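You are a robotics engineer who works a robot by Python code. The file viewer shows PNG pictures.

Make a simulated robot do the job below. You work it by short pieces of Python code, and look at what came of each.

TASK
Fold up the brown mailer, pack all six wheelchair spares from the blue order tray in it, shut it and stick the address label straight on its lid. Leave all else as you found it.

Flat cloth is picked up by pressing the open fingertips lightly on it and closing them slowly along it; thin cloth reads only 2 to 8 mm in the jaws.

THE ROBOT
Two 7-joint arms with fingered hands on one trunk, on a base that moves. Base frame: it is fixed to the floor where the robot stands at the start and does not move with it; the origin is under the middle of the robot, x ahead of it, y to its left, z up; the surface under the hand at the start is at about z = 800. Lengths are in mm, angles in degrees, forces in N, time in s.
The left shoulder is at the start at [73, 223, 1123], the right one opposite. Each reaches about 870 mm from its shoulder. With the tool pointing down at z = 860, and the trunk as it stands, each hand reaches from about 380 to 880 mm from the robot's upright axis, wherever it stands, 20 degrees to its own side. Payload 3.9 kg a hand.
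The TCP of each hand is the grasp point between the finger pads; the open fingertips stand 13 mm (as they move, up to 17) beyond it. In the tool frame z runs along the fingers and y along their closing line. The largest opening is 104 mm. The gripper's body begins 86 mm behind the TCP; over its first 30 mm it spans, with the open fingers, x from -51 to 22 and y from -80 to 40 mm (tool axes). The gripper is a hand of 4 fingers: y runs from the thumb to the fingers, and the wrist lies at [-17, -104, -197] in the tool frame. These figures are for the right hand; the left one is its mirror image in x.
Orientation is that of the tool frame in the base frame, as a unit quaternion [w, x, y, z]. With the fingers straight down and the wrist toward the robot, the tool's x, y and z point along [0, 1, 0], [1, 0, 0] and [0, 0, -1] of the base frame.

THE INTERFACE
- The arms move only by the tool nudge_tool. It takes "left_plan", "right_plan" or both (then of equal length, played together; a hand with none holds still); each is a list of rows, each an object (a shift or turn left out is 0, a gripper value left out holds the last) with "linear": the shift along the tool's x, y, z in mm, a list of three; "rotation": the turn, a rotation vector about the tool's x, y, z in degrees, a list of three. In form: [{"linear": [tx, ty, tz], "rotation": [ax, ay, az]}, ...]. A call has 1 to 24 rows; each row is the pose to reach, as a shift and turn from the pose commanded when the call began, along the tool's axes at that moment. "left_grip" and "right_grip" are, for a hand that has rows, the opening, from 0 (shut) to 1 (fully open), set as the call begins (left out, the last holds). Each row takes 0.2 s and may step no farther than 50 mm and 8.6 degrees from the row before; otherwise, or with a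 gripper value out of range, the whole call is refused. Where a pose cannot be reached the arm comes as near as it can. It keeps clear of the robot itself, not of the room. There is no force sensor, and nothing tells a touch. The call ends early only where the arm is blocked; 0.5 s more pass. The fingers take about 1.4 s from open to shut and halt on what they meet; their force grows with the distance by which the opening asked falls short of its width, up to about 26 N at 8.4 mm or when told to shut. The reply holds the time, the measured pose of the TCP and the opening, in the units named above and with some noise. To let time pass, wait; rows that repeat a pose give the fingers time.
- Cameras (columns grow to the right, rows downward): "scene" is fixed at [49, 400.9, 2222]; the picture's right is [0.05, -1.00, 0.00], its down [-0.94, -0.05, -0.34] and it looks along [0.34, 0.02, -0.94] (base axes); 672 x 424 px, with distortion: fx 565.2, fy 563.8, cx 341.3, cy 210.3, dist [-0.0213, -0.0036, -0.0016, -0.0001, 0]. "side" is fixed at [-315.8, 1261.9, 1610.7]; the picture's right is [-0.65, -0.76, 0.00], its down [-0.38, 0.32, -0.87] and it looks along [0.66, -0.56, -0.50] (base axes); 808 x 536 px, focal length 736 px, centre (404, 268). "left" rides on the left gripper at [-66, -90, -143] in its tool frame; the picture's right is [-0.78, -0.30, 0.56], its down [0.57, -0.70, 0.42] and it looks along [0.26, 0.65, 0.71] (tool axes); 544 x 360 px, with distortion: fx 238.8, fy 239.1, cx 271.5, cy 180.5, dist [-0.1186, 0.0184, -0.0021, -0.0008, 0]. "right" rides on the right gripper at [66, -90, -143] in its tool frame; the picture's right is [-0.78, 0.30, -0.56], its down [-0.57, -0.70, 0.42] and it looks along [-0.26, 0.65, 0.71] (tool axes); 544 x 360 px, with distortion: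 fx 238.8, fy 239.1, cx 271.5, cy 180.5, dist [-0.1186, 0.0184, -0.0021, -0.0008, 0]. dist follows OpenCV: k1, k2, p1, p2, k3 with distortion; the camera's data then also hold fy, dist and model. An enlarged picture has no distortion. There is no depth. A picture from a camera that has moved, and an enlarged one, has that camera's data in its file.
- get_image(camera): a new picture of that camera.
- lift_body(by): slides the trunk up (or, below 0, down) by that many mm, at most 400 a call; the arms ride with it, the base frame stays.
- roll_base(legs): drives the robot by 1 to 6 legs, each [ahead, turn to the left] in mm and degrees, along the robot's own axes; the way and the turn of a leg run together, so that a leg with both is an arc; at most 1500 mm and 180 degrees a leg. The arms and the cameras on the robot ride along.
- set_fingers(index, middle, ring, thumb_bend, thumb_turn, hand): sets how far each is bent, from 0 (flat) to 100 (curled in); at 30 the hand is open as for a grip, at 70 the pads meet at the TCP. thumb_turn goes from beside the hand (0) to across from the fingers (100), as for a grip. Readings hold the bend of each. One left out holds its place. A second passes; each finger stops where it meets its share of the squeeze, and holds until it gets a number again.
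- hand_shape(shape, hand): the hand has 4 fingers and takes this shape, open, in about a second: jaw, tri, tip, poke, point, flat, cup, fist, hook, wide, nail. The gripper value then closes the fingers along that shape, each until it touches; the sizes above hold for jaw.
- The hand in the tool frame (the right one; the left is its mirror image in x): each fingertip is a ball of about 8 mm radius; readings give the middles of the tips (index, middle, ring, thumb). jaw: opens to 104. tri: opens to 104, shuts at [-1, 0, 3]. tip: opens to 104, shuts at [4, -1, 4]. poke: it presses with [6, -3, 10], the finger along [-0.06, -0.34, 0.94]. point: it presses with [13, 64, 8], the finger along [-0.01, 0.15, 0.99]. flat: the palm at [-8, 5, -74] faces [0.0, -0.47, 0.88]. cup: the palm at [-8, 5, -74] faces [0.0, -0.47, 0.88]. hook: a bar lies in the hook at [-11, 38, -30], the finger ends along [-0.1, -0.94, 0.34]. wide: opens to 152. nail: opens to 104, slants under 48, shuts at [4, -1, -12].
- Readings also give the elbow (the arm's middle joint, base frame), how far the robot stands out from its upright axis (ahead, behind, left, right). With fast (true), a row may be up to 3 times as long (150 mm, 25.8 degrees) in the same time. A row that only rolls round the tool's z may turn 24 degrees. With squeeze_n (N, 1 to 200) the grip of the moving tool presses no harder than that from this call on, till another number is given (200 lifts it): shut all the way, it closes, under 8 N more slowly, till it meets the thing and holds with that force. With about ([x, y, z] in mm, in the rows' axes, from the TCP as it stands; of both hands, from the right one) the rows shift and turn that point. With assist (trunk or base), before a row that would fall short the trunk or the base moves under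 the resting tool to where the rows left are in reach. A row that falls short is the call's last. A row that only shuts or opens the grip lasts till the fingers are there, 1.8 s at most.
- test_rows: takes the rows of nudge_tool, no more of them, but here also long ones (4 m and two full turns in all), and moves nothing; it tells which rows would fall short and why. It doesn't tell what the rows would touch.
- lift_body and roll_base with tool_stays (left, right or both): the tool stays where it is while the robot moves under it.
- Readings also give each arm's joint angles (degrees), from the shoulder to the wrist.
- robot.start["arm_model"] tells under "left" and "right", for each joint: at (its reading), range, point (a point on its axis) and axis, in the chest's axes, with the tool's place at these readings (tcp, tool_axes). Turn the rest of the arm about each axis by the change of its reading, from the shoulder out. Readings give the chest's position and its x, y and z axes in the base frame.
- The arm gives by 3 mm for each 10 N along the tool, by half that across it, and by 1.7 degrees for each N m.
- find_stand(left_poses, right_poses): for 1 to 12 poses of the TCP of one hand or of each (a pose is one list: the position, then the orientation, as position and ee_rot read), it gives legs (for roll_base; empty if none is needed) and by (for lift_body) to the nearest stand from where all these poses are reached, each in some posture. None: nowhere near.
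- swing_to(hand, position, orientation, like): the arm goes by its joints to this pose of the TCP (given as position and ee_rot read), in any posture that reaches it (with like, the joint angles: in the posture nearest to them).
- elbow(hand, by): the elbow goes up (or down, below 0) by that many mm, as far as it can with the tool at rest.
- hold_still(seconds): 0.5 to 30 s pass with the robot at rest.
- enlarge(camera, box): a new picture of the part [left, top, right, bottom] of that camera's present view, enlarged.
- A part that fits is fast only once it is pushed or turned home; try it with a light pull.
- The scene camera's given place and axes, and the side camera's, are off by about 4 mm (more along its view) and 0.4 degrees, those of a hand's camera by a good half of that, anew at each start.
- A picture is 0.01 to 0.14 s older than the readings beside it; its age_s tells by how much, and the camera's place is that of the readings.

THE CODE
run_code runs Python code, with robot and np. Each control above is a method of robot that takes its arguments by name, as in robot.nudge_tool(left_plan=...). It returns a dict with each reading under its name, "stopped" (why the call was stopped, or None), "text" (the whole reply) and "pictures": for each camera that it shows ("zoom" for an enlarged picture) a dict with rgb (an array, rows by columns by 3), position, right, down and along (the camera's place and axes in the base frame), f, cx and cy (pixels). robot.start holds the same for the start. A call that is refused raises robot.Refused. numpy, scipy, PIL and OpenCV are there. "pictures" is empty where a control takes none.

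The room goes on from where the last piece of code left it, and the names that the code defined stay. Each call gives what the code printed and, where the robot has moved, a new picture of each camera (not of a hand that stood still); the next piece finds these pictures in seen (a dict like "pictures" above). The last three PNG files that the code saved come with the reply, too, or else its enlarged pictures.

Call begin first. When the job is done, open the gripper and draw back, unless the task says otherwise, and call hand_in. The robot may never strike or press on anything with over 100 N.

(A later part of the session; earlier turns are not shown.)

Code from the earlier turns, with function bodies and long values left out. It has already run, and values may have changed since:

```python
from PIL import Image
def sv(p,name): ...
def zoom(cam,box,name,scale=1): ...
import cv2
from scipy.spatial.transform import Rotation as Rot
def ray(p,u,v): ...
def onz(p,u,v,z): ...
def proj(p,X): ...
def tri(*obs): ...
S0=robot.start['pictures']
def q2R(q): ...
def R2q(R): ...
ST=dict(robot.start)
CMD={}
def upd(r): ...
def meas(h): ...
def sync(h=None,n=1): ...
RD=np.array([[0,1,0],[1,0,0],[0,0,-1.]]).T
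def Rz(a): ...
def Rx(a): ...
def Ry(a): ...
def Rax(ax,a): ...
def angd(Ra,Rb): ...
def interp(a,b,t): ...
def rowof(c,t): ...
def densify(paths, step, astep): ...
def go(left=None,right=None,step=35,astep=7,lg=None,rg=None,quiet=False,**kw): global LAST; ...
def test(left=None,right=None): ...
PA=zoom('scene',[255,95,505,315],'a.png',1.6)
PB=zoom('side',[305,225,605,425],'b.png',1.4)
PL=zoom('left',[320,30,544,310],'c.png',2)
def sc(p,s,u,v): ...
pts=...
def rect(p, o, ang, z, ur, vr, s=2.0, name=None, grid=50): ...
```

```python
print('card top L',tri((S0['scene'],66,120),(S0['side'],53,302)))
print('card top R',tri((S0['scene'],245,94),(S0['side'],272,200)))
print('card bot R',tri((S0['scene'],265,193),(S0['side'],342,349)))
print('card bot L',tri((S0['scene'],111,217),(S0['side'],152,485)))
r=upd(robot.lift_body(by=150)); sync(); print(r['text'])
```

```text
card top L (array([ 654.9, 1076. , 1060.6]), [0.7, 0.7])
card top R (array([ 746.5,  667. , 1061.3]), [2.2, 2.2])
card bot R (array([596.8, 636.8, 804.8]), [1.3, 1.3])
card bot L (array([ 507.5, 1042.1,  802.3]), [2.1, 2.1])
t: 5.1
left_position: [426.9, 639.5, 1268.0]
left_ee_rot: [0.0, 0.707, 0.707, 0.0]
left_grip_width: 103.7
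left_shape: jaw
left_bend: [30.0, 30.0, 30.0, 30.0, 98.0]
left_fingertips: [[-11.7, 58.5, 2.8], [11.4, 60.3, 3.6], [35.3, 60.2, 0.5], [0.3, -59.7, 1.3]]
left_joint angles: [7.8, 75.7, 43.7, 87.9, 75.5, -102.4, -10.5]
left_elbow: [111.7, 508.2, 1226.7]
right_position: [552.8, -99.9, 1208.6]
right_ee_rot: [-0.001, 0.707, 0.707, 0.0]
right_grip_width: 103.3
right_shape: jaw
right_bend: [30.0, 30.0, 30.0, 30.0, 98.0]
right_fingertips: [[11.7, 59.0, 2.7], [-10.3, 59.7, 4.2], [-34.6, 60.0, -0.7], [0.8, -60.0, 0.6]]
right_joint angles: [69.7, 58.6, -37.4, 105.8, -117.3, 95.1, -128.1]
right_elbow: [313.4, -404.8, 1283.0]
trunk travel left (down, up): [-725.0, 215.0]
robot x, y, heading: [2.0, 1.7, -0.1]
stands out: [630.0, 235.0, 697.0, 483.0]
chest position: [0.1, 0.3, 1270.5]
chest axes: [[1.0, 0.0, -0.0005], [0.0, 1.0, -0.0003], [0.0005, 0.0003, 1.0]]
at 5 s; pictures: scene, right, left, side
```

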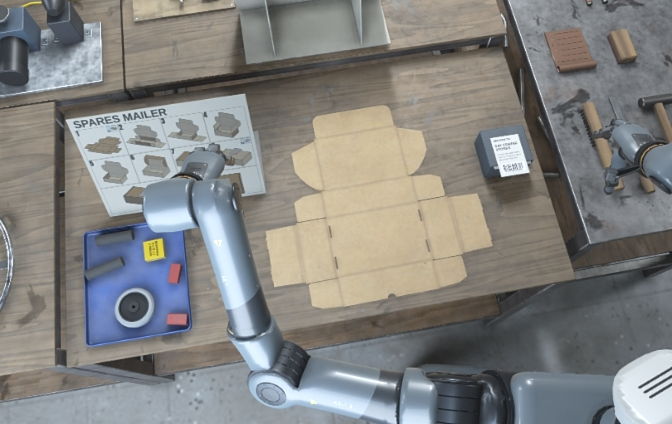

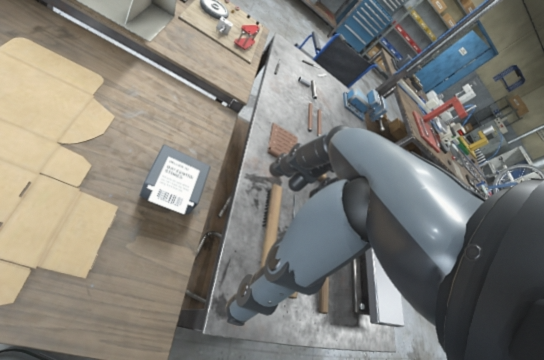

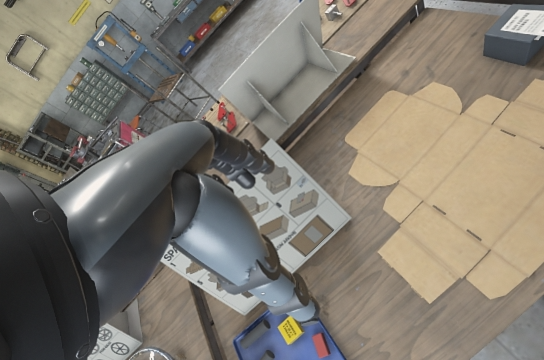

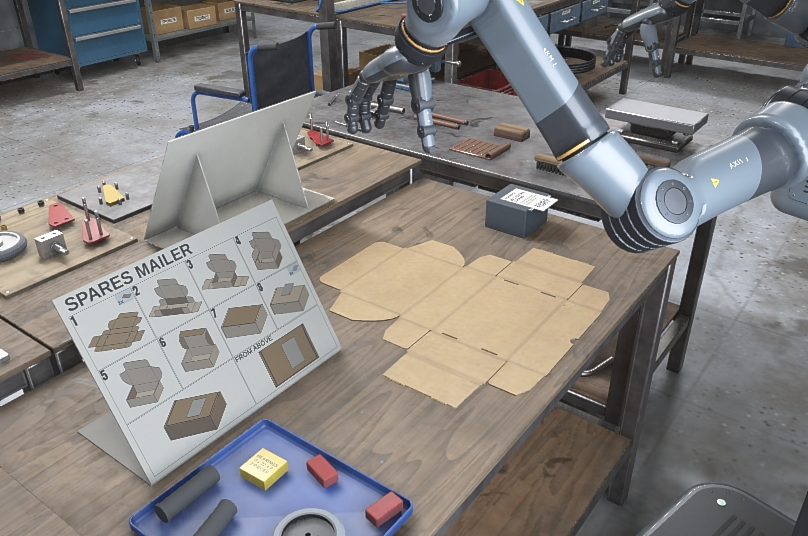

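```python
CAL=[]
CAL.append(('left',seen['left'])); 
Rn=Rz(-45)@Ry(25)@RD
print(test(left=([350,640,1268],Rn))['text'])
Rn=Rz(90)@Ry(0)@RD
print(test(left=([250,740,1268],Rn))['text'])
Rn=Rz(110)@RD
print(test(left=([100,800,1268],Rn))['text'])
```

```text
every row is in reach
left fingertips at the last pose, as now bent (base frame): [[378.0, 595.0, 1241.0], [395.0, 611.0, 1240.0], [413.0, 627.0, 1243.0], [311.0, 679.0, 1293.0]]
every row is in reach
left fingertips at the last pose, as now bent (base frame): [[262.0, 799.0, 1266.0], [239.0, 800.0, 1265.0], [215.0, 800.0, 1269.0], [250.0, 680.0, 1268.0]]
every row is in reach
left fingertips at the last pose, as now bent (base frame): [[91.0, 860.0, 1266.0], [69.0, 853.0, 1265.0], [46.0, 845.0, 1269.0], [120.0, 744.0, 1268.0]]
at 5 s; pictures: scene, side
```

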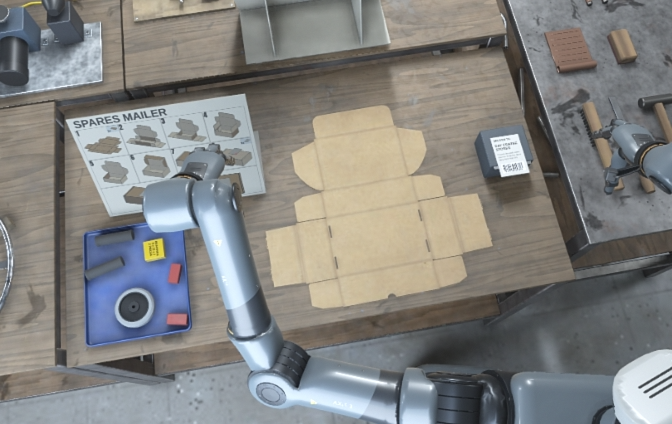

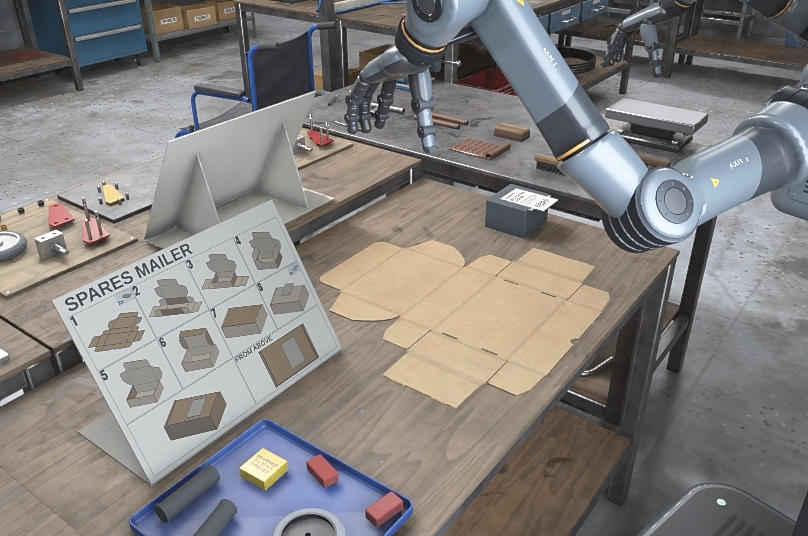

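```python
go(left=([300,660,1268],Rz(-45)@Ry(25)@RD))
```

```text
left at [ 298.8  659.6 1268.5] err [-1.2 -0.4  0.5] ang 0.2 w 103.7 q [ -34.   93.   64.   80.  102. -116.  -56.]
at 7 s; pictures: scene, left, side
```

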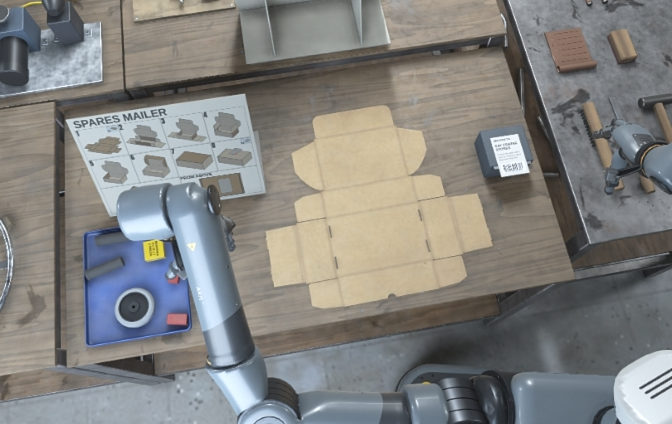

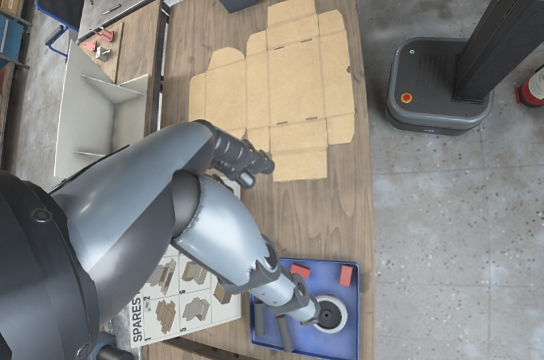

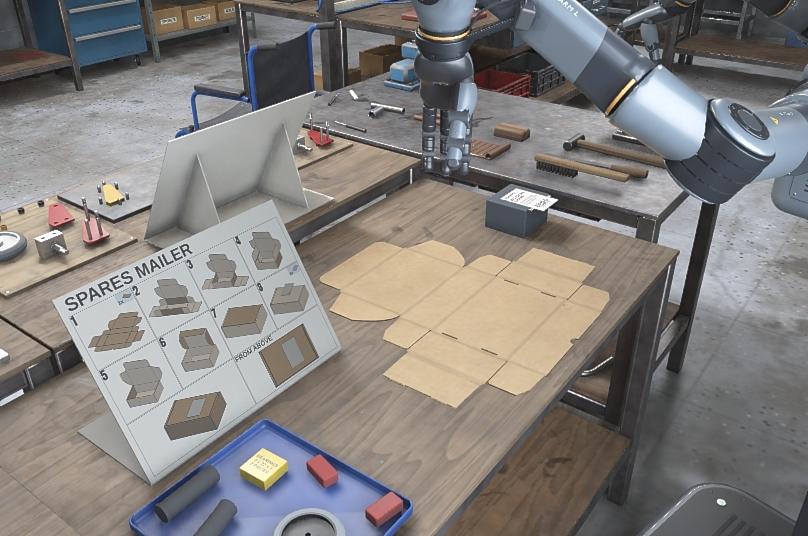

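```python
CAL.append(('left',seen['left']))
p=seen['left']
for uv in [(518,92),(528,104),(535,78),(543,100)]: print(uv,onz(p,*uv,0))
for uv in [(400,40),(387,100),(478,118),(494,100)]: print('base',uv,onz(p,*uv,250))
go(left=([250,660,1268],Rz(-55)@Ry(25)@RD))
zoom('left',[360,0,544,200],'a.png',1.5)
```

```text
(518, 92) [-434.1  -82.6    0. ]
(528, 104) [-485.5  -22.2   -0. ]
(535, 78) [-507.8 -166.3    0. ]
(543, 100) [-551.9  -50.3    0. ]
base (400, 40) [ 207.  -187.3  250. ]
base (387, 100) [231.4 130.4 250. ]
base (478, 118) [-166.7  176.6  250. ]
base (494, 100) [-224.5   87.4  250. ]
left at [ 250.1  661.4 1267.2] err [ 0.1  1.4 -0.8] ang 0.4 w 103.7 q [ -61.   88.   86.   85.  108. -115.  -67.]
at 8 s; pictures: scene, left, side, a.png
```

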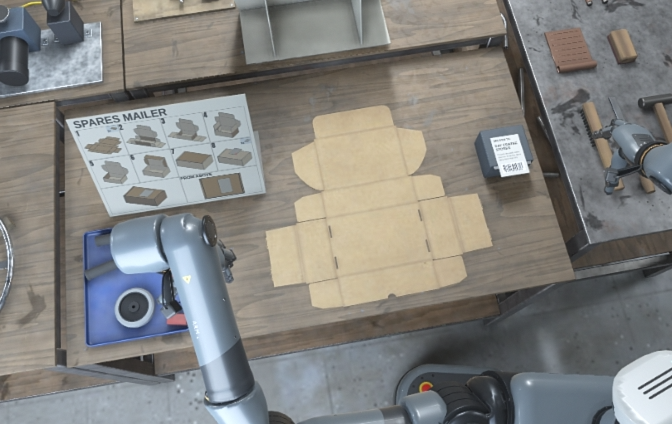

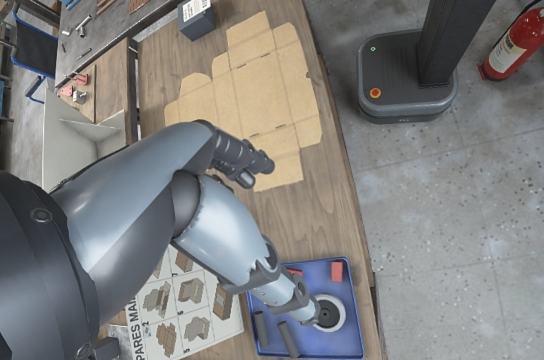

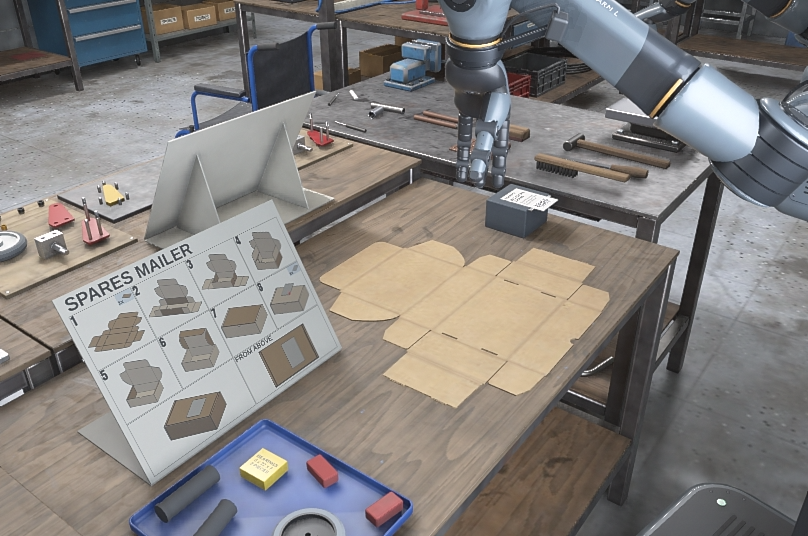

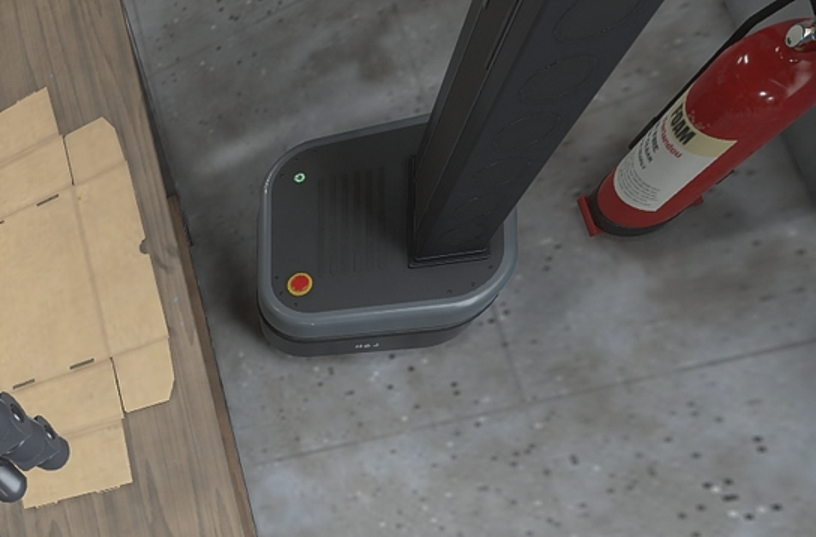

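```python
CAL.append(('left',seen['left']))
go(left=([480,420,1230],RD))
r=upd(robot.roll_base(legs=[[0,-59.5],[-200,0],[0,73.4]])); sync(); print(r['text'])
```

```text
left at [ 482.4  420.4 1232.6] err [2.4 0.4 2.6] ang 0.3 w 103.7 q [-47.  97.  65. 120.  92. -68.  28.]
t: 17.8
left_position: [251.5, 707.8, 1233.4]
left_ee_rot: [0.001, 0.611, 0.792, 0.0]
left_grip_width: 103.7
left_shape: jaw
left_bend: [30.0, 30.0, 30.0, 30.0, 98.0]
left_fingertips: [[-11.7, 58.5, 2.8], [11.4, 60.3, 3.6], [35.3, 60.2, 0.5], [0.3, -59.7, 1.3]]
left_joint angles: [-46.9, 96.4, 65.0, 120.6, 92.3, -68.4, 27.8]
left_elbow: [-194.2, 679.6, 1335.2]
right_position: [451.6, 223.5, 1208.7]
right_ee_rot: [-0.001, 0.611, 0.792, 0.0]
right_grip_width: 103.8
right_shape: jaw
right_bend: [30.0, 30.0, 30.0, 30.0, 98.0]
right_fingertips: [[11.7, 59.0, 2.7], [-10.3, 59.7, 4.2], [-34.6, 60.0, -0.7], [0.8, -60.0, 0.6]]
right_joint angles: [70.7, 59.1, -38.2, 105.6, -116.6, 94.8, -127.9]
right_elbow: [297.4, -135.5, 1286.2]
trunk travel left (down, up): [-722.0, 218.0]
robot x, y, heading: [-110.4, 178.1, 14.9]
stands out: [629.0, 241.0, 577.0, 484.0]
chest position: [-106.9, 179.1, 1268.2]
chest axes: [[0.9674, 0.2532, -0.0002], [-0.2532, 0.9674, 0.0003], [0.0003, -0.0003, 1.0]]
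at 18 s; pictures: scene, right, left, side
```

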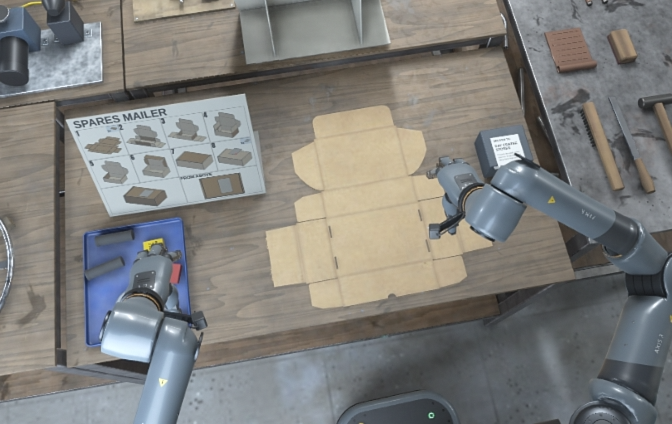

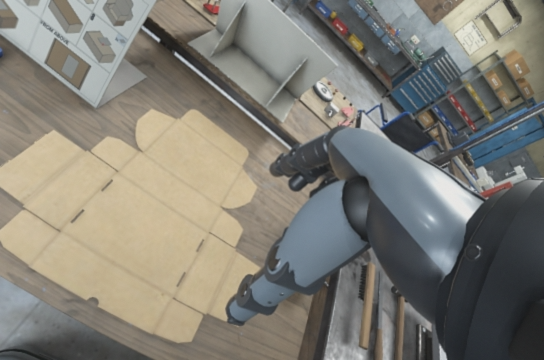

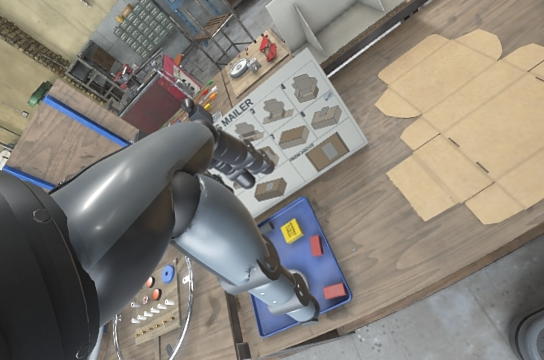

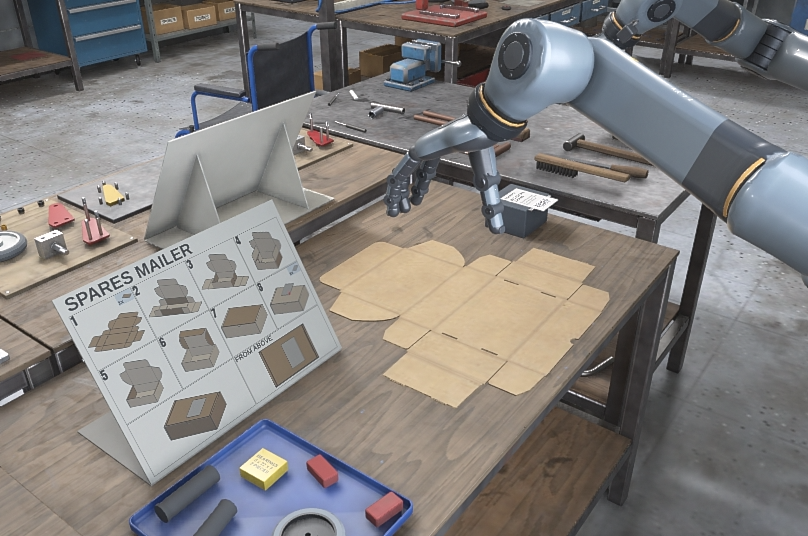

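```python
from scipy.optimize import least_squares
AM=robot.start['arm_model']
def chest(): return np.array(ST['chest position'],float), np.array(ST['chest axes'],float).T
def fk(h,q,ch=None,pts=False):
    m=AM[h]; R=np.eye(3); t=np.zeros(3); P=[]
    for i in range(7):
        a=np.array(m['axis'][i]); p=np.array(m['point'][i])
        P.append(R@p+t)
        Ri=Rax(a,q[i]-m['at'][i]); t=R@(p-Ri@p)+t; R=R@Ri
    c,Rc=ch or chest()
    pos=c+Rc@(R@np.array(m['tcp'])+t); Rt=Rc@R@np.array(m['tool_axes']).T
    if pts: return pos,Rt,[c+Rc@x for x in P]
    return pos,Rt
for h in('left','right'):
    p,R=fk(h,ST[h+'_joint angles']); print(p-meas(h)[0],angd(R,meas(h)[1]))
QN=np.array([10,35,0,100,40,-60,20.])
def ik(h,pos,R,q0=None,ch=None,wn=0.02,qn=None):
    rg=np.array(AM[h]['range']); lo=rg[:,0]+3; hi=rg[:,1]-3
    q0=np.clip(np.array(q0 if q0 is not None else ST[h+'_joint angles'],float),lo+.1,hi-.1)
    qn=q0 if qn is None else qn
    def f(q):
        p,Rt=fk(h,q,ch)
        return np.r_[p-pos,np.degrees(Rot.from_matrix(R.T@Rt).as_rotvec())*3,wn*(q-qn)]
    s=least_squares(f,q0,bounds=(lo,hi),max_nfev=60)
    return s.x,np.linalg.norm(s.fun[:3]),np.linalg.norm(s.fun[3:6])/3
WO=np.array([487.,325,800]); WA=13.9; RW=Rz(WA)
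def W(u,v,z): return WO+RW@np.array([u,v,z],float)
def toW(p): return RW.T@(np.array(p,float)-WO)
print(toW(chest()[0]))
for h,s in(('left',1),('right',-1)):
    q,e,a=ik(h,W(-30,s*260,250),RW@RD,QN); print(h,q,e,a,toW(fk(h,q,pts=True)[2][3]))
```

```text
[ 0.3  0.3 -0.4] 0.11226235246295775
[ 0.1 -0.1  0.3] 0.1439624944569078
[-611.6    1.   468.2]
left [ 21.6  38.4 -13.4 117.8  29.  -90.3  31.8] 0.003466716722545358 0.0022182429054888567 [-412.5  392.1  267.4]
right [ 19.5  39.9 -11.3 119.   29.6 -90.3  32. ] 0.0034860677283178932 0.002129510003957528 [-412.3 -392.6  267.7]
at 18 s; pictures: none, as the robot has not moved
```

```python
CAL.append(('left',seen['left']));CAL.append(('right',seen['right']))
def swing(h,pos,R,q=None):
    a=dict(hand=h,position=[float(x) for x in pos],orientation=R2q(R))
    if q is not None: a['like']=[float(x) for x in q]
    r=upd(robot.swing_to(**a)); 
    p,Rm=meas(h)
    CMD[h]=(np.array(pos,float),R) if np.linalg.norm(p-pos)<4 else (p,Rm)
    print(h,'swing',r['stopped'],toW(p),p-pos,'%.1f'%angd(R,Rm),np.array(ST[h+'_joint angles']))
    return r
for h,s in(('left',1),('right',-1)):
    P=W(-50,s*260,350); q,e,a=ik(h,P,RW@RD,[15,45,0,110,40,-85,30]); swing(h,P,RW@RD,q)
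```

```text
left swing None [-49.6 260.1 350.2] [0.4 0.2 0.2] 0.1 [ 33.9  66.8 -19.1 125.2  55.3 -87.5  48.2]
right swing None [ -49.2 -261.2  349. ] [ 1.1 -1.  -1. ] 0.2 [ 31.5  72.  -17.5 126.4  58.  -84.8  49.5]
at 26 s; pictures: scene, right, left, side
```

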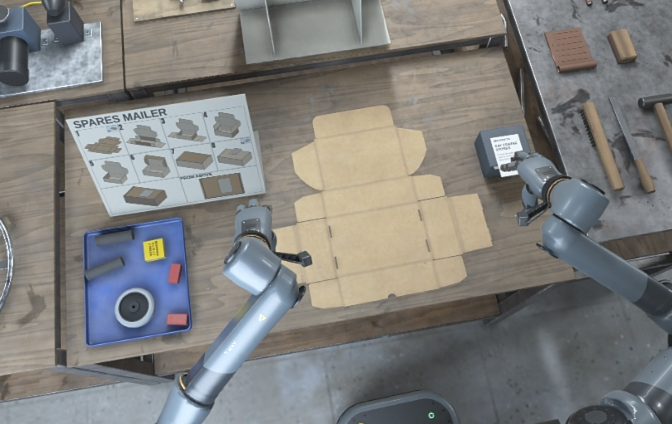

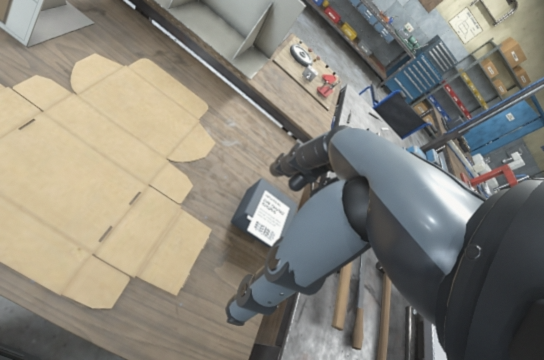

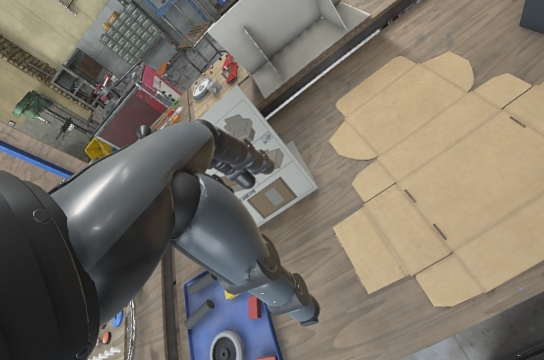

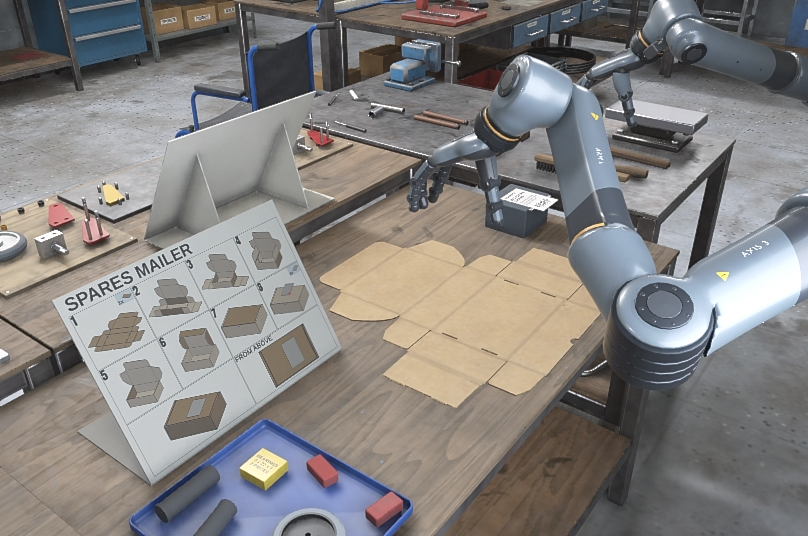

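```python
def img(c): return robot.get_image(camera=c)['pictures'][c]
def enl(c,box): return robot.enlarge(camera=c,box=[int(b) for b in box])['pictures']['zoom']
FEAT=np.array([[43.5,121.5],[-43,121.5],[43.5,-121.5],[-43,-121.5],[84,127],[-82,127],[84,-127],[-82,-127],[162,119],[162,-119],[-150,0],[318,115],[318,-115],[80,206],[-80,206],[80,-206],[-80,-206]])
def boxfor(p,X,m=12):
    uv=proj(p,X); H,Wd=p['rgb'].shape[:2]
    return [max(0,uv[:,0].min()-m),max(0,uv[:,1].min()-m),min(Wd,uv[:,0].max()+m),min(H,uv[:,1].max()+m)]
CAL=[]
def shot(h):
    robot.hold_still(seconds=0.5)
    p=img(h); X=np.array([W(u,v,3) for u,v in FEAT[:11]])
    b=boxfor(p,X); 
    z=enl(h,b); CAL.append((h,z))
def mirror(R):
    # right-hand orientation in W axes -> left-hand one
    return np.diag([1,-1,1])@R@np.diag([-1,1,1])
poses=[((-40,-240,180),RD),((-60,-200,100),Rz(15)@RD),((40,-260,150),Rz(45)@Ry(10)@RD),((-120,-120,160),Rz(-20)@Ry(10)@RD),((-20,-160,260),Rx(-15)@Ry(25)@RD)]
for (u,v,z),R in poses:
    go(right=(W(u,v,z),RW@R),quiet=True); shot('right')
go(right=(W(-50,-330,300),RW@RD))
for (u,v,z),R in poses:
    go(left=(W(u,-v,z),RW@mirror(R)),quiet=True); shot('left')
go(left=(W(-150,400,300),RW@RD))
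Xb=np.array([W(u,v,3) for u,v in FEAT])
for c in('scene','side'):
    p=img(c); 
    for sel in ([0,1,4,5,13,14,8],[2,3,6,7,15,16,9,10],[8,9,11,12]):
        CAL.append((c,enl(c,boxfor(p,Xb[sel]))))
tiles=[cv2.resize(rect(p,WO,WA,803,(-180,340),(-240,240),1.0,grid=0),(240,260)) for h,p in CAL]
Image.fromarray(np.vstack([np.hstack(tiles[i:i+4]) for i in range(0,16,4)])).save('a.png')
```

```text
right at [ 518.9  -10.7 1099.1] err [ 1.2 -3.4 -0.9] ang 0.3 w 103.9 q [ 18.  87. -17. 123.  63. -64.  46.]
left at [ 248.2  679.8 1099.2] err [ 2.9  2.5 -0.8] ang 0.2 w 103.7 q [-25.  79.  27. 133.  66. -66.  33.]
at 52 s; pictures: scene, right, left, side, a.png
```

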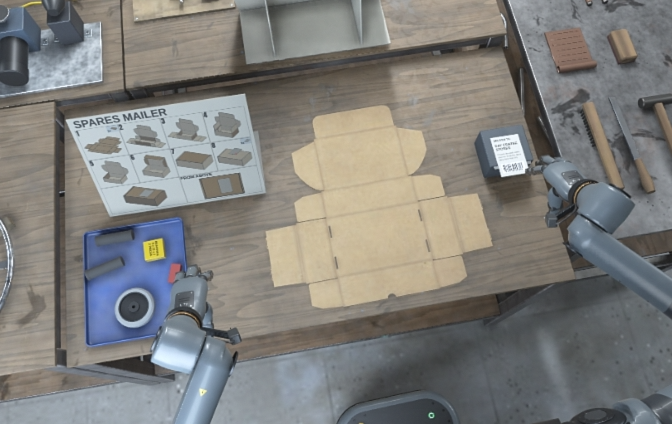

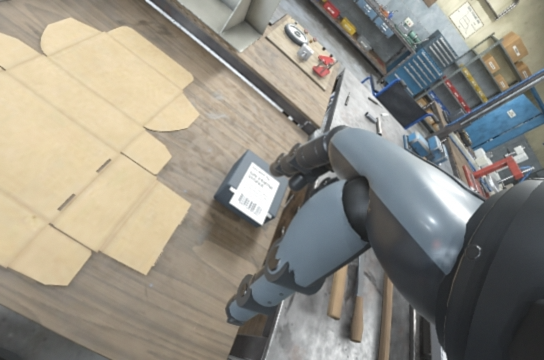

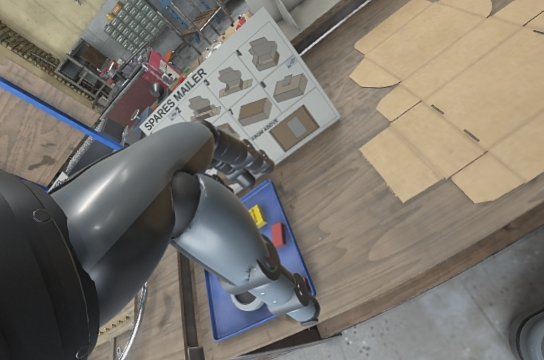

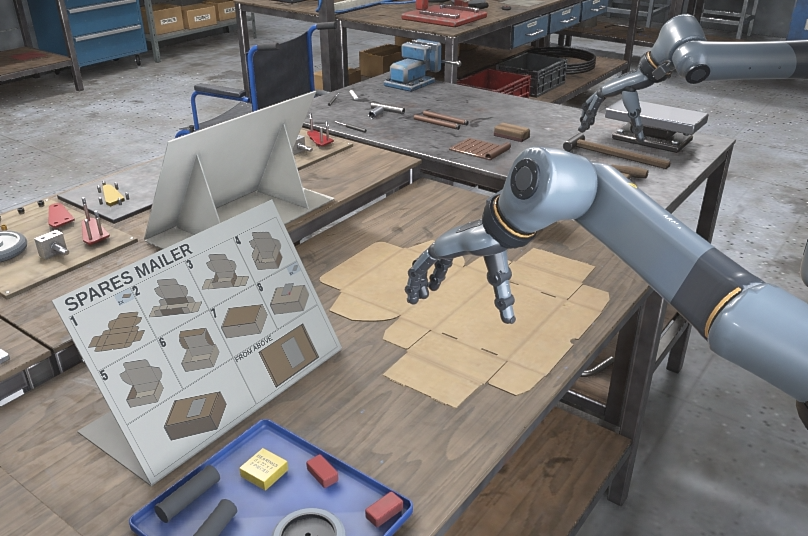

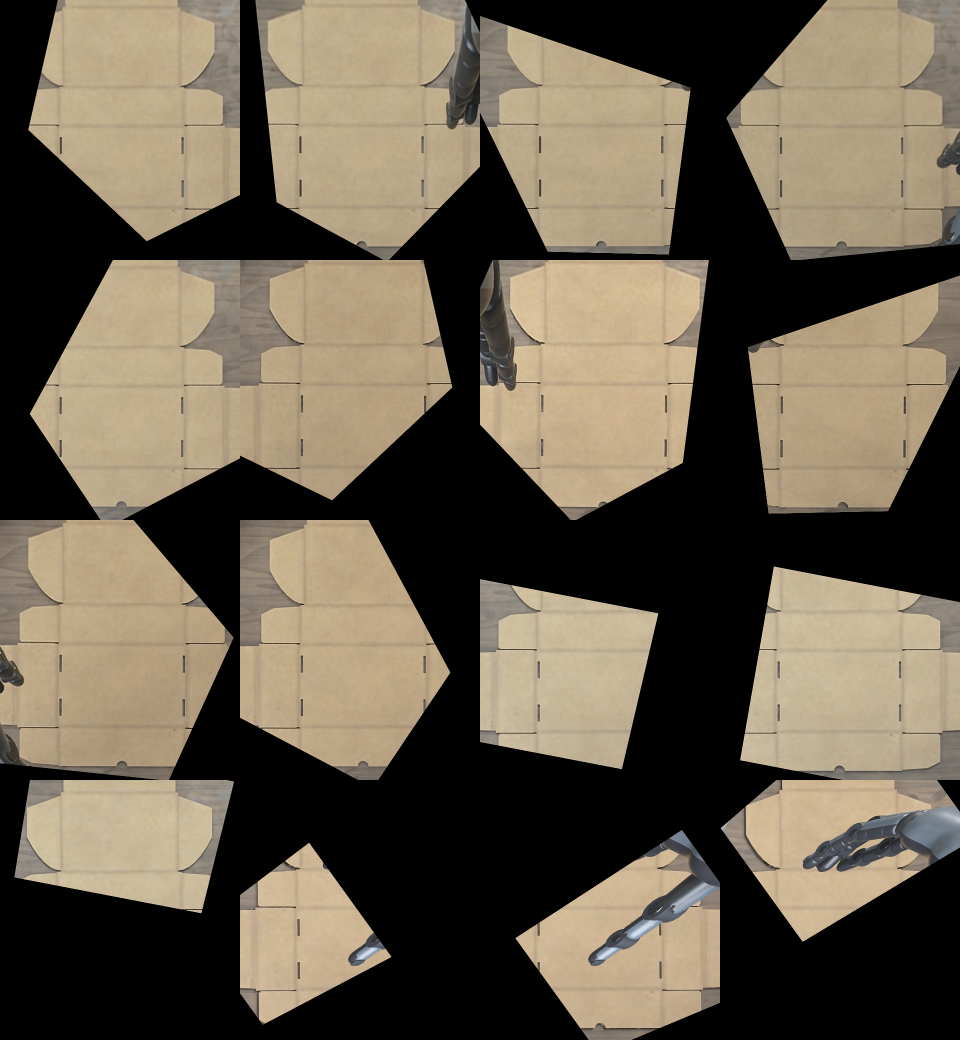

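```python
CAL+= [('scene',PA),('side',PB)]
s=3.0
def patch(p,o,u,v,hw):
    im=rect(p,o,WA,803,(u-hw,u+hw),(v-hw,v+hw),s,grid=0); return im
OB=[]
oref=np.array([484.3,326])
for fi,(u,v) in enumerate(FEAT):
    hw=22 if fi<4 else 14
    T=patch(PA,oref,u,v,hw); Tg=cv2.GaussianBlur(cv2.cvtColor(T,cv2.COLOR_RGB2GRAY),(0,0),1.5)
    for ci,(c,p) in enumerate(CAL):
        I=patch(p,WO,u,v,hw+14); Ig=cv2.GaussianBlur(cv2.cvtColor(I,cv2.COLOR_RGB2GRAY),(0,0),1.5)
        m=cv2.matchTemplate(Ig,Tg,cv2.TM_CCOEFF_NORMED); m[~np.isfinite(m)]=0; y,x=np.unravel_index(m.argmax(),m.shape)
        if m.max()<0.8 or (I[y:y+T.shape[0],x:x+T.shape[1]].sum(2)==0).any() or min(x,y)==0 or max(x,y)==m.shape[0]-1: continue
        du=14-y/s; dv=14-x/s
        uv=proj(p,W(u+du,v+dv,3))[0]; OB.append((ci,fi,uv))
print(len(OB),[sum(o[0]==i for o in OB) for i in range(len(CAL))])
cams=['left','right','scene','side']
def corr(p,d):
    q=dict(p); A=np.array([p['right'],p['down'],p['along']],float).T
    q['position']=np.array(p['position'])+A@d[:3]; A2=A@Rot.from_rotvec(np.radians(d[3:])).as_matrix()
    q['right'],q['down'],q['along']=A2.T; return q
EX=[]
def res(x):
    D={c:x[6*i:6*i+6] for i,c in enumerate(cams)}; P=x[24:24+2*len(FEAT)].reshape(-1,2); z=x[-1]
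    pc=[corr(p,D[c]) for c,p in CAL]; r=[]
    for ci,fi,uv in OB:
        X=W(P[fi,0],P[fi,1],z); p=pc[ci]; dist=np.linalg.norm(X-p['position'])
        r+=list((proj(p,X)[0]-uv)/p['f']*dist/0.6)
    for c in cams:
        k=0.6 if c in('left','right') else 1
        r+=list(D[c][:3]/(4*k))+list(D[c][3:]/(0.35*k))
    r+=list((P-FEAT).ravel()/30)
    return np.array(r)
x0=np.r_[np.zeros(24),FEAT.ravel(),3]
so=least_squares(res,x0,loss='soft_l1'); x=so.x
DC={c:x[6*i:6*i+6] for i,c in enumerate(cams)}
for c in cams: print(c,np.round(DC[c],2).tolist())
print('z',x[-1],'rms',np.sqrt((so.fun[:2*len(OB)]**2).mean())*.6); print(x[24:-1].reshape(-1,2).T)
```

```text
178 [10, 12, 11, 14, 10, 8, 9, 9, 12, 9, 7, 13, 4, 7, 6, 4, 17, 16]
left [-0.32, 2.21, 5.03, 0.1, 0.11, 0.17]
right [-2.13, -2.7, -0.9, -0.38, 0.14, 0.17]
scene [1.34, -1.23, 4.18, 0.33, 0.03, 0.36]
side [-8.45, -1.88, 7.47, 0.08, 0.32, 0.45]
z 3.1037619541308175 rms 0.5335866410915163
[[  50.8  -35.7   49.4  -37.3   91.6  -74.6   90.1  -76.   169.7  168.2 -143.3  325.8  324.5   88.1  -72.2   85.4  -74.7]
 [ 119.5  119.9 -123.6 -122.7  124.3  125.6 -129.  -128.1  116.  -121.8   -0.5  110.9 -118.7  203.6  204.5 -208.2 -206.7]]
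at 52 s; pictures: none, as the robot has not moved
```

```python
WO=W(6.9,-1.7,0); WA=13.55; RW=Rz(WA)
def img(c): return corr(robot.get_image(camera=c)['pictures'][c],DC[c])
def enl(c,box): return corr(robot.enlarge(camera=c,box=[int(round(b)) for b in box])['pictures']['zoom'],DC[c])
def look(c,Xw,rad,name=None,scale=1,marks=None,lines=None):
    # enlarged view round a point given in table axes
    p=img(c) if c in('left','right') else FIX[c]
    X=W(*Xw); uv=proj(p,X)[0]; r=rad*p['f']/((X-p['position'])@p['along']); H,Wd=p['rgb'].shape[:2]
    b=[max(0,uv[0]-r*1.5),max(0,uv[1]-r),min(Wd,uv[0]+r*1.5),min(H,uv[1]+r)]
    z=enl(c,b)
    if name: show(z,name,scale,marks,lines)
    return z
def show(z,name,scale=1,marks=None,lines=None):
    im=cv2.resize(z['rgb'],None,fx=scale,fy=scale,interpolation=cv2.INTER_CUBIC) if scale!=1 else z['rgb'].copy()
    f=lambda X:tuple(int(round(a)) for a in (proj(z,W(*X))[0]+.5)*scale-.5)
    for m in marks or []: cv2.circle(im,f(m),3,(255,0,0),-1)
    for L in lines or []:
        for a,b in zip(L[:-1],L[1:]): cv2.line(im,f(a),f(b),(0,255,0),1,cv2.LINE_AA)
    if name: Image.fromarray(im).save(name)
    return im
FIX={c:img(c) for c in('scene','side')}
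def shape(h,s): return upd(robot.hand_shape(shape=s,hand=h))
def fing(h,**k): return upd(robot.set_fingers(hand=h,**k))
def tips(h):
    p,R=meas(h); return np.array([toW(p+R@np.array(t)) for t in ST[h+'_fingertips']])
go(left=(W(-100,330,300),RW@Rz(-50)@RD))
ims=[]
for sh in ['nail','point','poke','flat','hook','tip']:
    r=shape('left',sh); print(sh,r['left_bend'],r['left_fingertips'],r['left_grip_width'])
    if sh=='nail':
        go(left=CMD['left'],lg=0.25,quiet=True); robot.hold_still(seconds=1); r=upd(robot.hold_still(seconds=.5));print(sh,r['left_bend'],r['left_fingertips'],r['left_grip_width'])
    ims.append(cv2.resize(look('side',toW(CMD['left'][0])+[0,0,55],95)['rgb'],(540,360)))
Image.fromarray(np.vstack([np.hstack(ims[i:i+2]) for i in (0,2,4)])).save('a.png')
```

```text
left at [ 319.   622.5 1098.8] err [-0.6  0.1 -1.2] ang 0.2 w 103.7 q [ 16.  85.  -6. 115. 103. -66. -22.]
nail [32.0, 90.0, 93.0, 30.0, 98.0] [[-11.6, 58.1, 3.4], [11.6, -3.5, -41.3], [30.1, -7.0, -51.5], [0.3, -59.7, 1.3]] 98.5
nail [71.0, 93.0, 95.0, 50.0, 100.0] [[-9.0, 19.8, -12.0], [11.2, -2.4, -45.2], [29.0, -6.8, -54.8], [-1.5, -21.3, -13.1]] 26.1
point [28.0, 98.0, 96.0, 100.0, 82.0] [[-12.6, 65.1, -0.6], [10.7, -7.5, -52.8], [29.7, -11.3, -56.7], [-20.5, 31.9, -27.2]] 0.0
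poke [73.0, 90.0, 92.0, 100.0, 84.0] [[-5.9, -6.7, 0.2], [10.7, -2.4, -41.0], [29.6, -6.5, -49.1], [-17.8, 3.4, -34.5]] 0.0
flat [0.0, 4.0, 5.0, 77.0, 5.0] [[-15.2, 94.7, -21.3], [11.5, 99.9, -14.3], [38.2, 90.8, -17.6], [-44.7, 54.2, -44.8]] 0.0
hook [59.0, 50.0, 54.0, 77.0, 13.0] [[-10.2, 33.2, -15.1], [11.0, 40.2, -7.7], [31.9, 34.8, -13.0], [-49.4, 47.5, -41.5]] 40.1
tip [32.0, 91.0, 92.0, 33.0, 93.0] [[-12.2, 54.6, 3.5], [11.3, -2.2, -44.1], [30.1, -5.6, -49.2], [-8.2, -56.6, 2.7]] 97.2
at 65 s; pictures: scene, left, side, a.png
```

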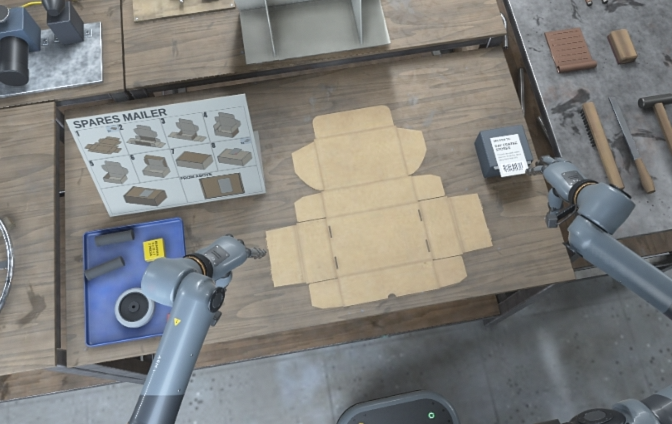

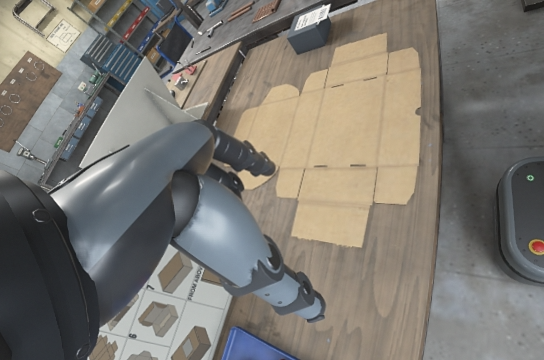

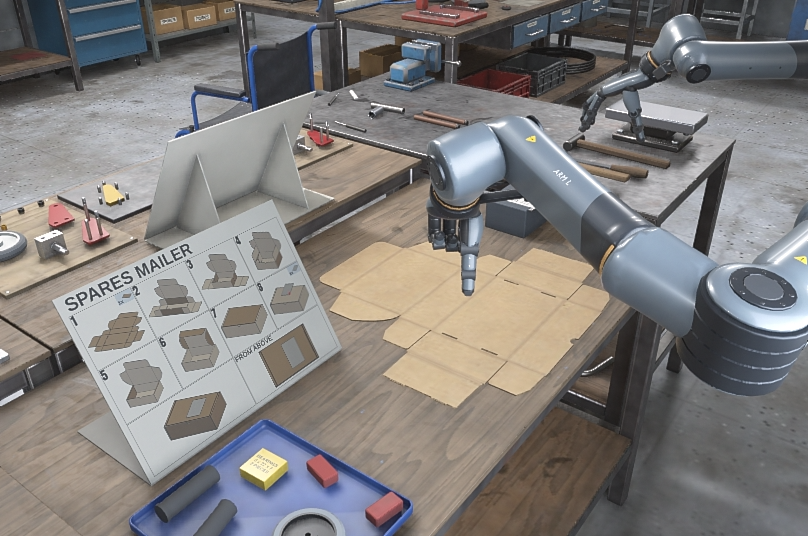

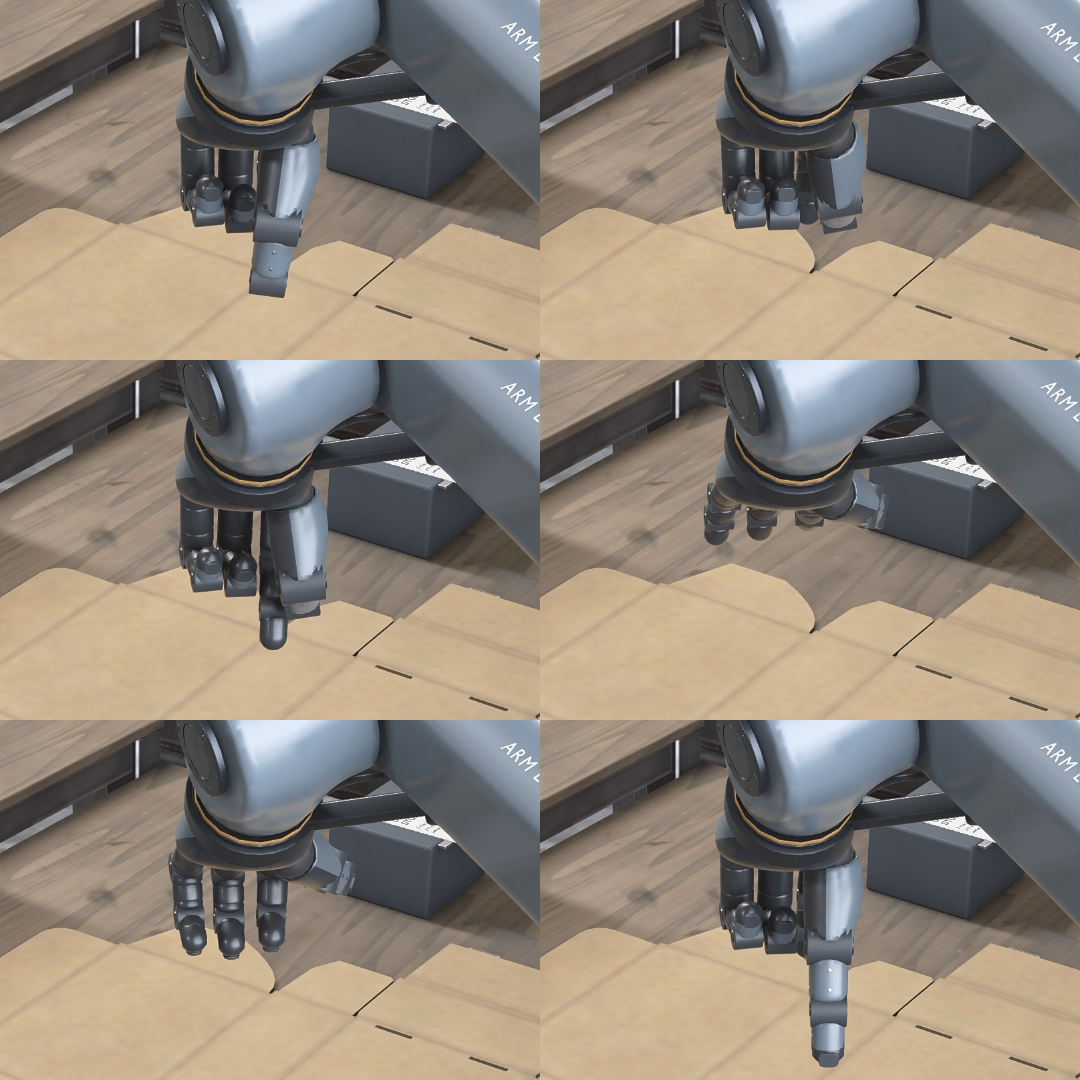

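```python
shape('left','jaw')
go(left=(W(-250,620,150),RW@Rz(30)@RD))
d=FIX['side']['position']-W(-20,-60,250); d/=np.linalg.norm(d)
yv=np.cross([0,0,-1.],d); yv/=np.linalg.norm(yv); Rp=np.array([d,yv,np.cross(d,yv)]).T
print(RW.T@Rp)
go(right=(W(-20,-60,250),Rp))
def toolview(h,c,name=None,yr=(-110,120),zr=(-140,30),s=3,x=5):
    p,R=meas(h); z=look(c,toW(p+R@np.array([0,(yr[0]+yr[1])/2,(zr[0]+zr[1])/2])),(zr[1]-zr[0])/2*1.05)
    Y,Z=np.meshgrid(np.arange(yr[0],yr[1],1/s),np.arange(zr[0],zr[1],1/s))
    X=p+np.stack([0*Y+x,Y,Z],-1)@R.T
    uv=proj(z,X.reshape(-1,3)).reshape(Y.shape+(2,)).astype(np.float32)
    im=cv2.remap(z['rgb'],uv[...,0],uv[...,1],cv2.INTER_CUBIC); ov=im.copy()
    for y in range(-200,200,20):
        if yr[0]<y<yr[1]: a=int((y-yr[0])*s); cv2.line(ov,(a,0),(a,im.shape[0]),(0,255,255),1); [cv2.putText(k,str(y),(a+1,10),0,.35,(255,255,0),1) for k in(im,ov)]
        if zr[0]<y<zr[1]: a=int((y-zr[0])*s); cv2.line(ov,(0,a),(im.shape[1],a),(0,255,255),1); [cv2.putText(k,str(y),(1,a-1),0,.35,(255,255,0),1) for k in(im,ov)]
    im=cv2.addWeighted(im,.75,ov,.25,0)
    for t in ST[h+'_fingertips']: cv2.circle(im,(int((t[1]-yr[0])*s),int((t[2]-zr[0])*s)),2,(255,0,0),-1)
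    return im
ims=[toolview('right','side',s=2.6)]
for sh in ['nail','point','poke','flat','tip']:
    r=shape('right',sh)
    if sh=='nail': go(right=CMD['right'],rg=0.3,quiet=True)
    if sh=='tip': go(right=CMD['right'],rg=0.0,quiet=True)
    r=upd(robot.hold_still(seconds=1.5)); print(sh,r['right_bend'],r['right_fingertips'],r['right_grip_width'])
    ims.append(toolview('right','side',s=2.6))
Image.fromarray(np.vstack([np.hstack(ims[i:i+2]) for i in (0,2,4)])).save('a.png')
```

```text
left at [105.5 869.5 950.2] err [-0.3  0.3  0.2] ang 0.2 w 102.6 q [-42.  63.  26. 112.  48. -49.  35.]
[[-0.4  0.9 -0.2]
 [ 0.8  0.4  0.4]
 [ 0.4  0.  -0.9]]
right at [ 486.7  261.7 1048.4] err [-2.  -0.3 -1.6] ang 0.4 w 103.9 q [ 41.  51. -38. 110.  66. -61.  37.]
nail [71.0, 93.0, 95.0, 50.0, 100.0] [[9.5, 21.7, -10.9], [-11.4, -3.5, -46.2], [-29.8, -6.9, -53.9], [1.5, -25.2, -12.8]] 31.9
point [29.0, 100.0, 100.0, 100.0, 87.0] [[13.3, 63.1, 0.7], [-11.3, -7.3, -55.2], [-29.9, -10.4, -62.2], [18.4, 30.4, -26.3]] 95.8
poke [74.0, 93.0, 95.0, 100.0, 86.0] [[6.3, -10.2, -1.0], [-10.2, -4.2, -44.1], [-29.7, -7.1, -53.8], [16.6, -2.0, -35.2]] 0.0
flat [0.0, 0.0, 0.0, 33.0, 1.0] [[16.7, 95.7, -25.1], [-10.9, 104.8, -19.4], [-38.7, 97.6, -24.0], [42.3, 55.9, -45.7]] 0.0
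tip [75.0, 100.0, 100.0, 76.0, 100.0] [[5.8, -11.4, -1.7], [-11.3, -1.7, -55.9], [-29.7, -4.4, -65.0], [-5.4, 4.9, -3.6]] 0.2
at 91 s; pictures: scene, right, left, side, a.png
```

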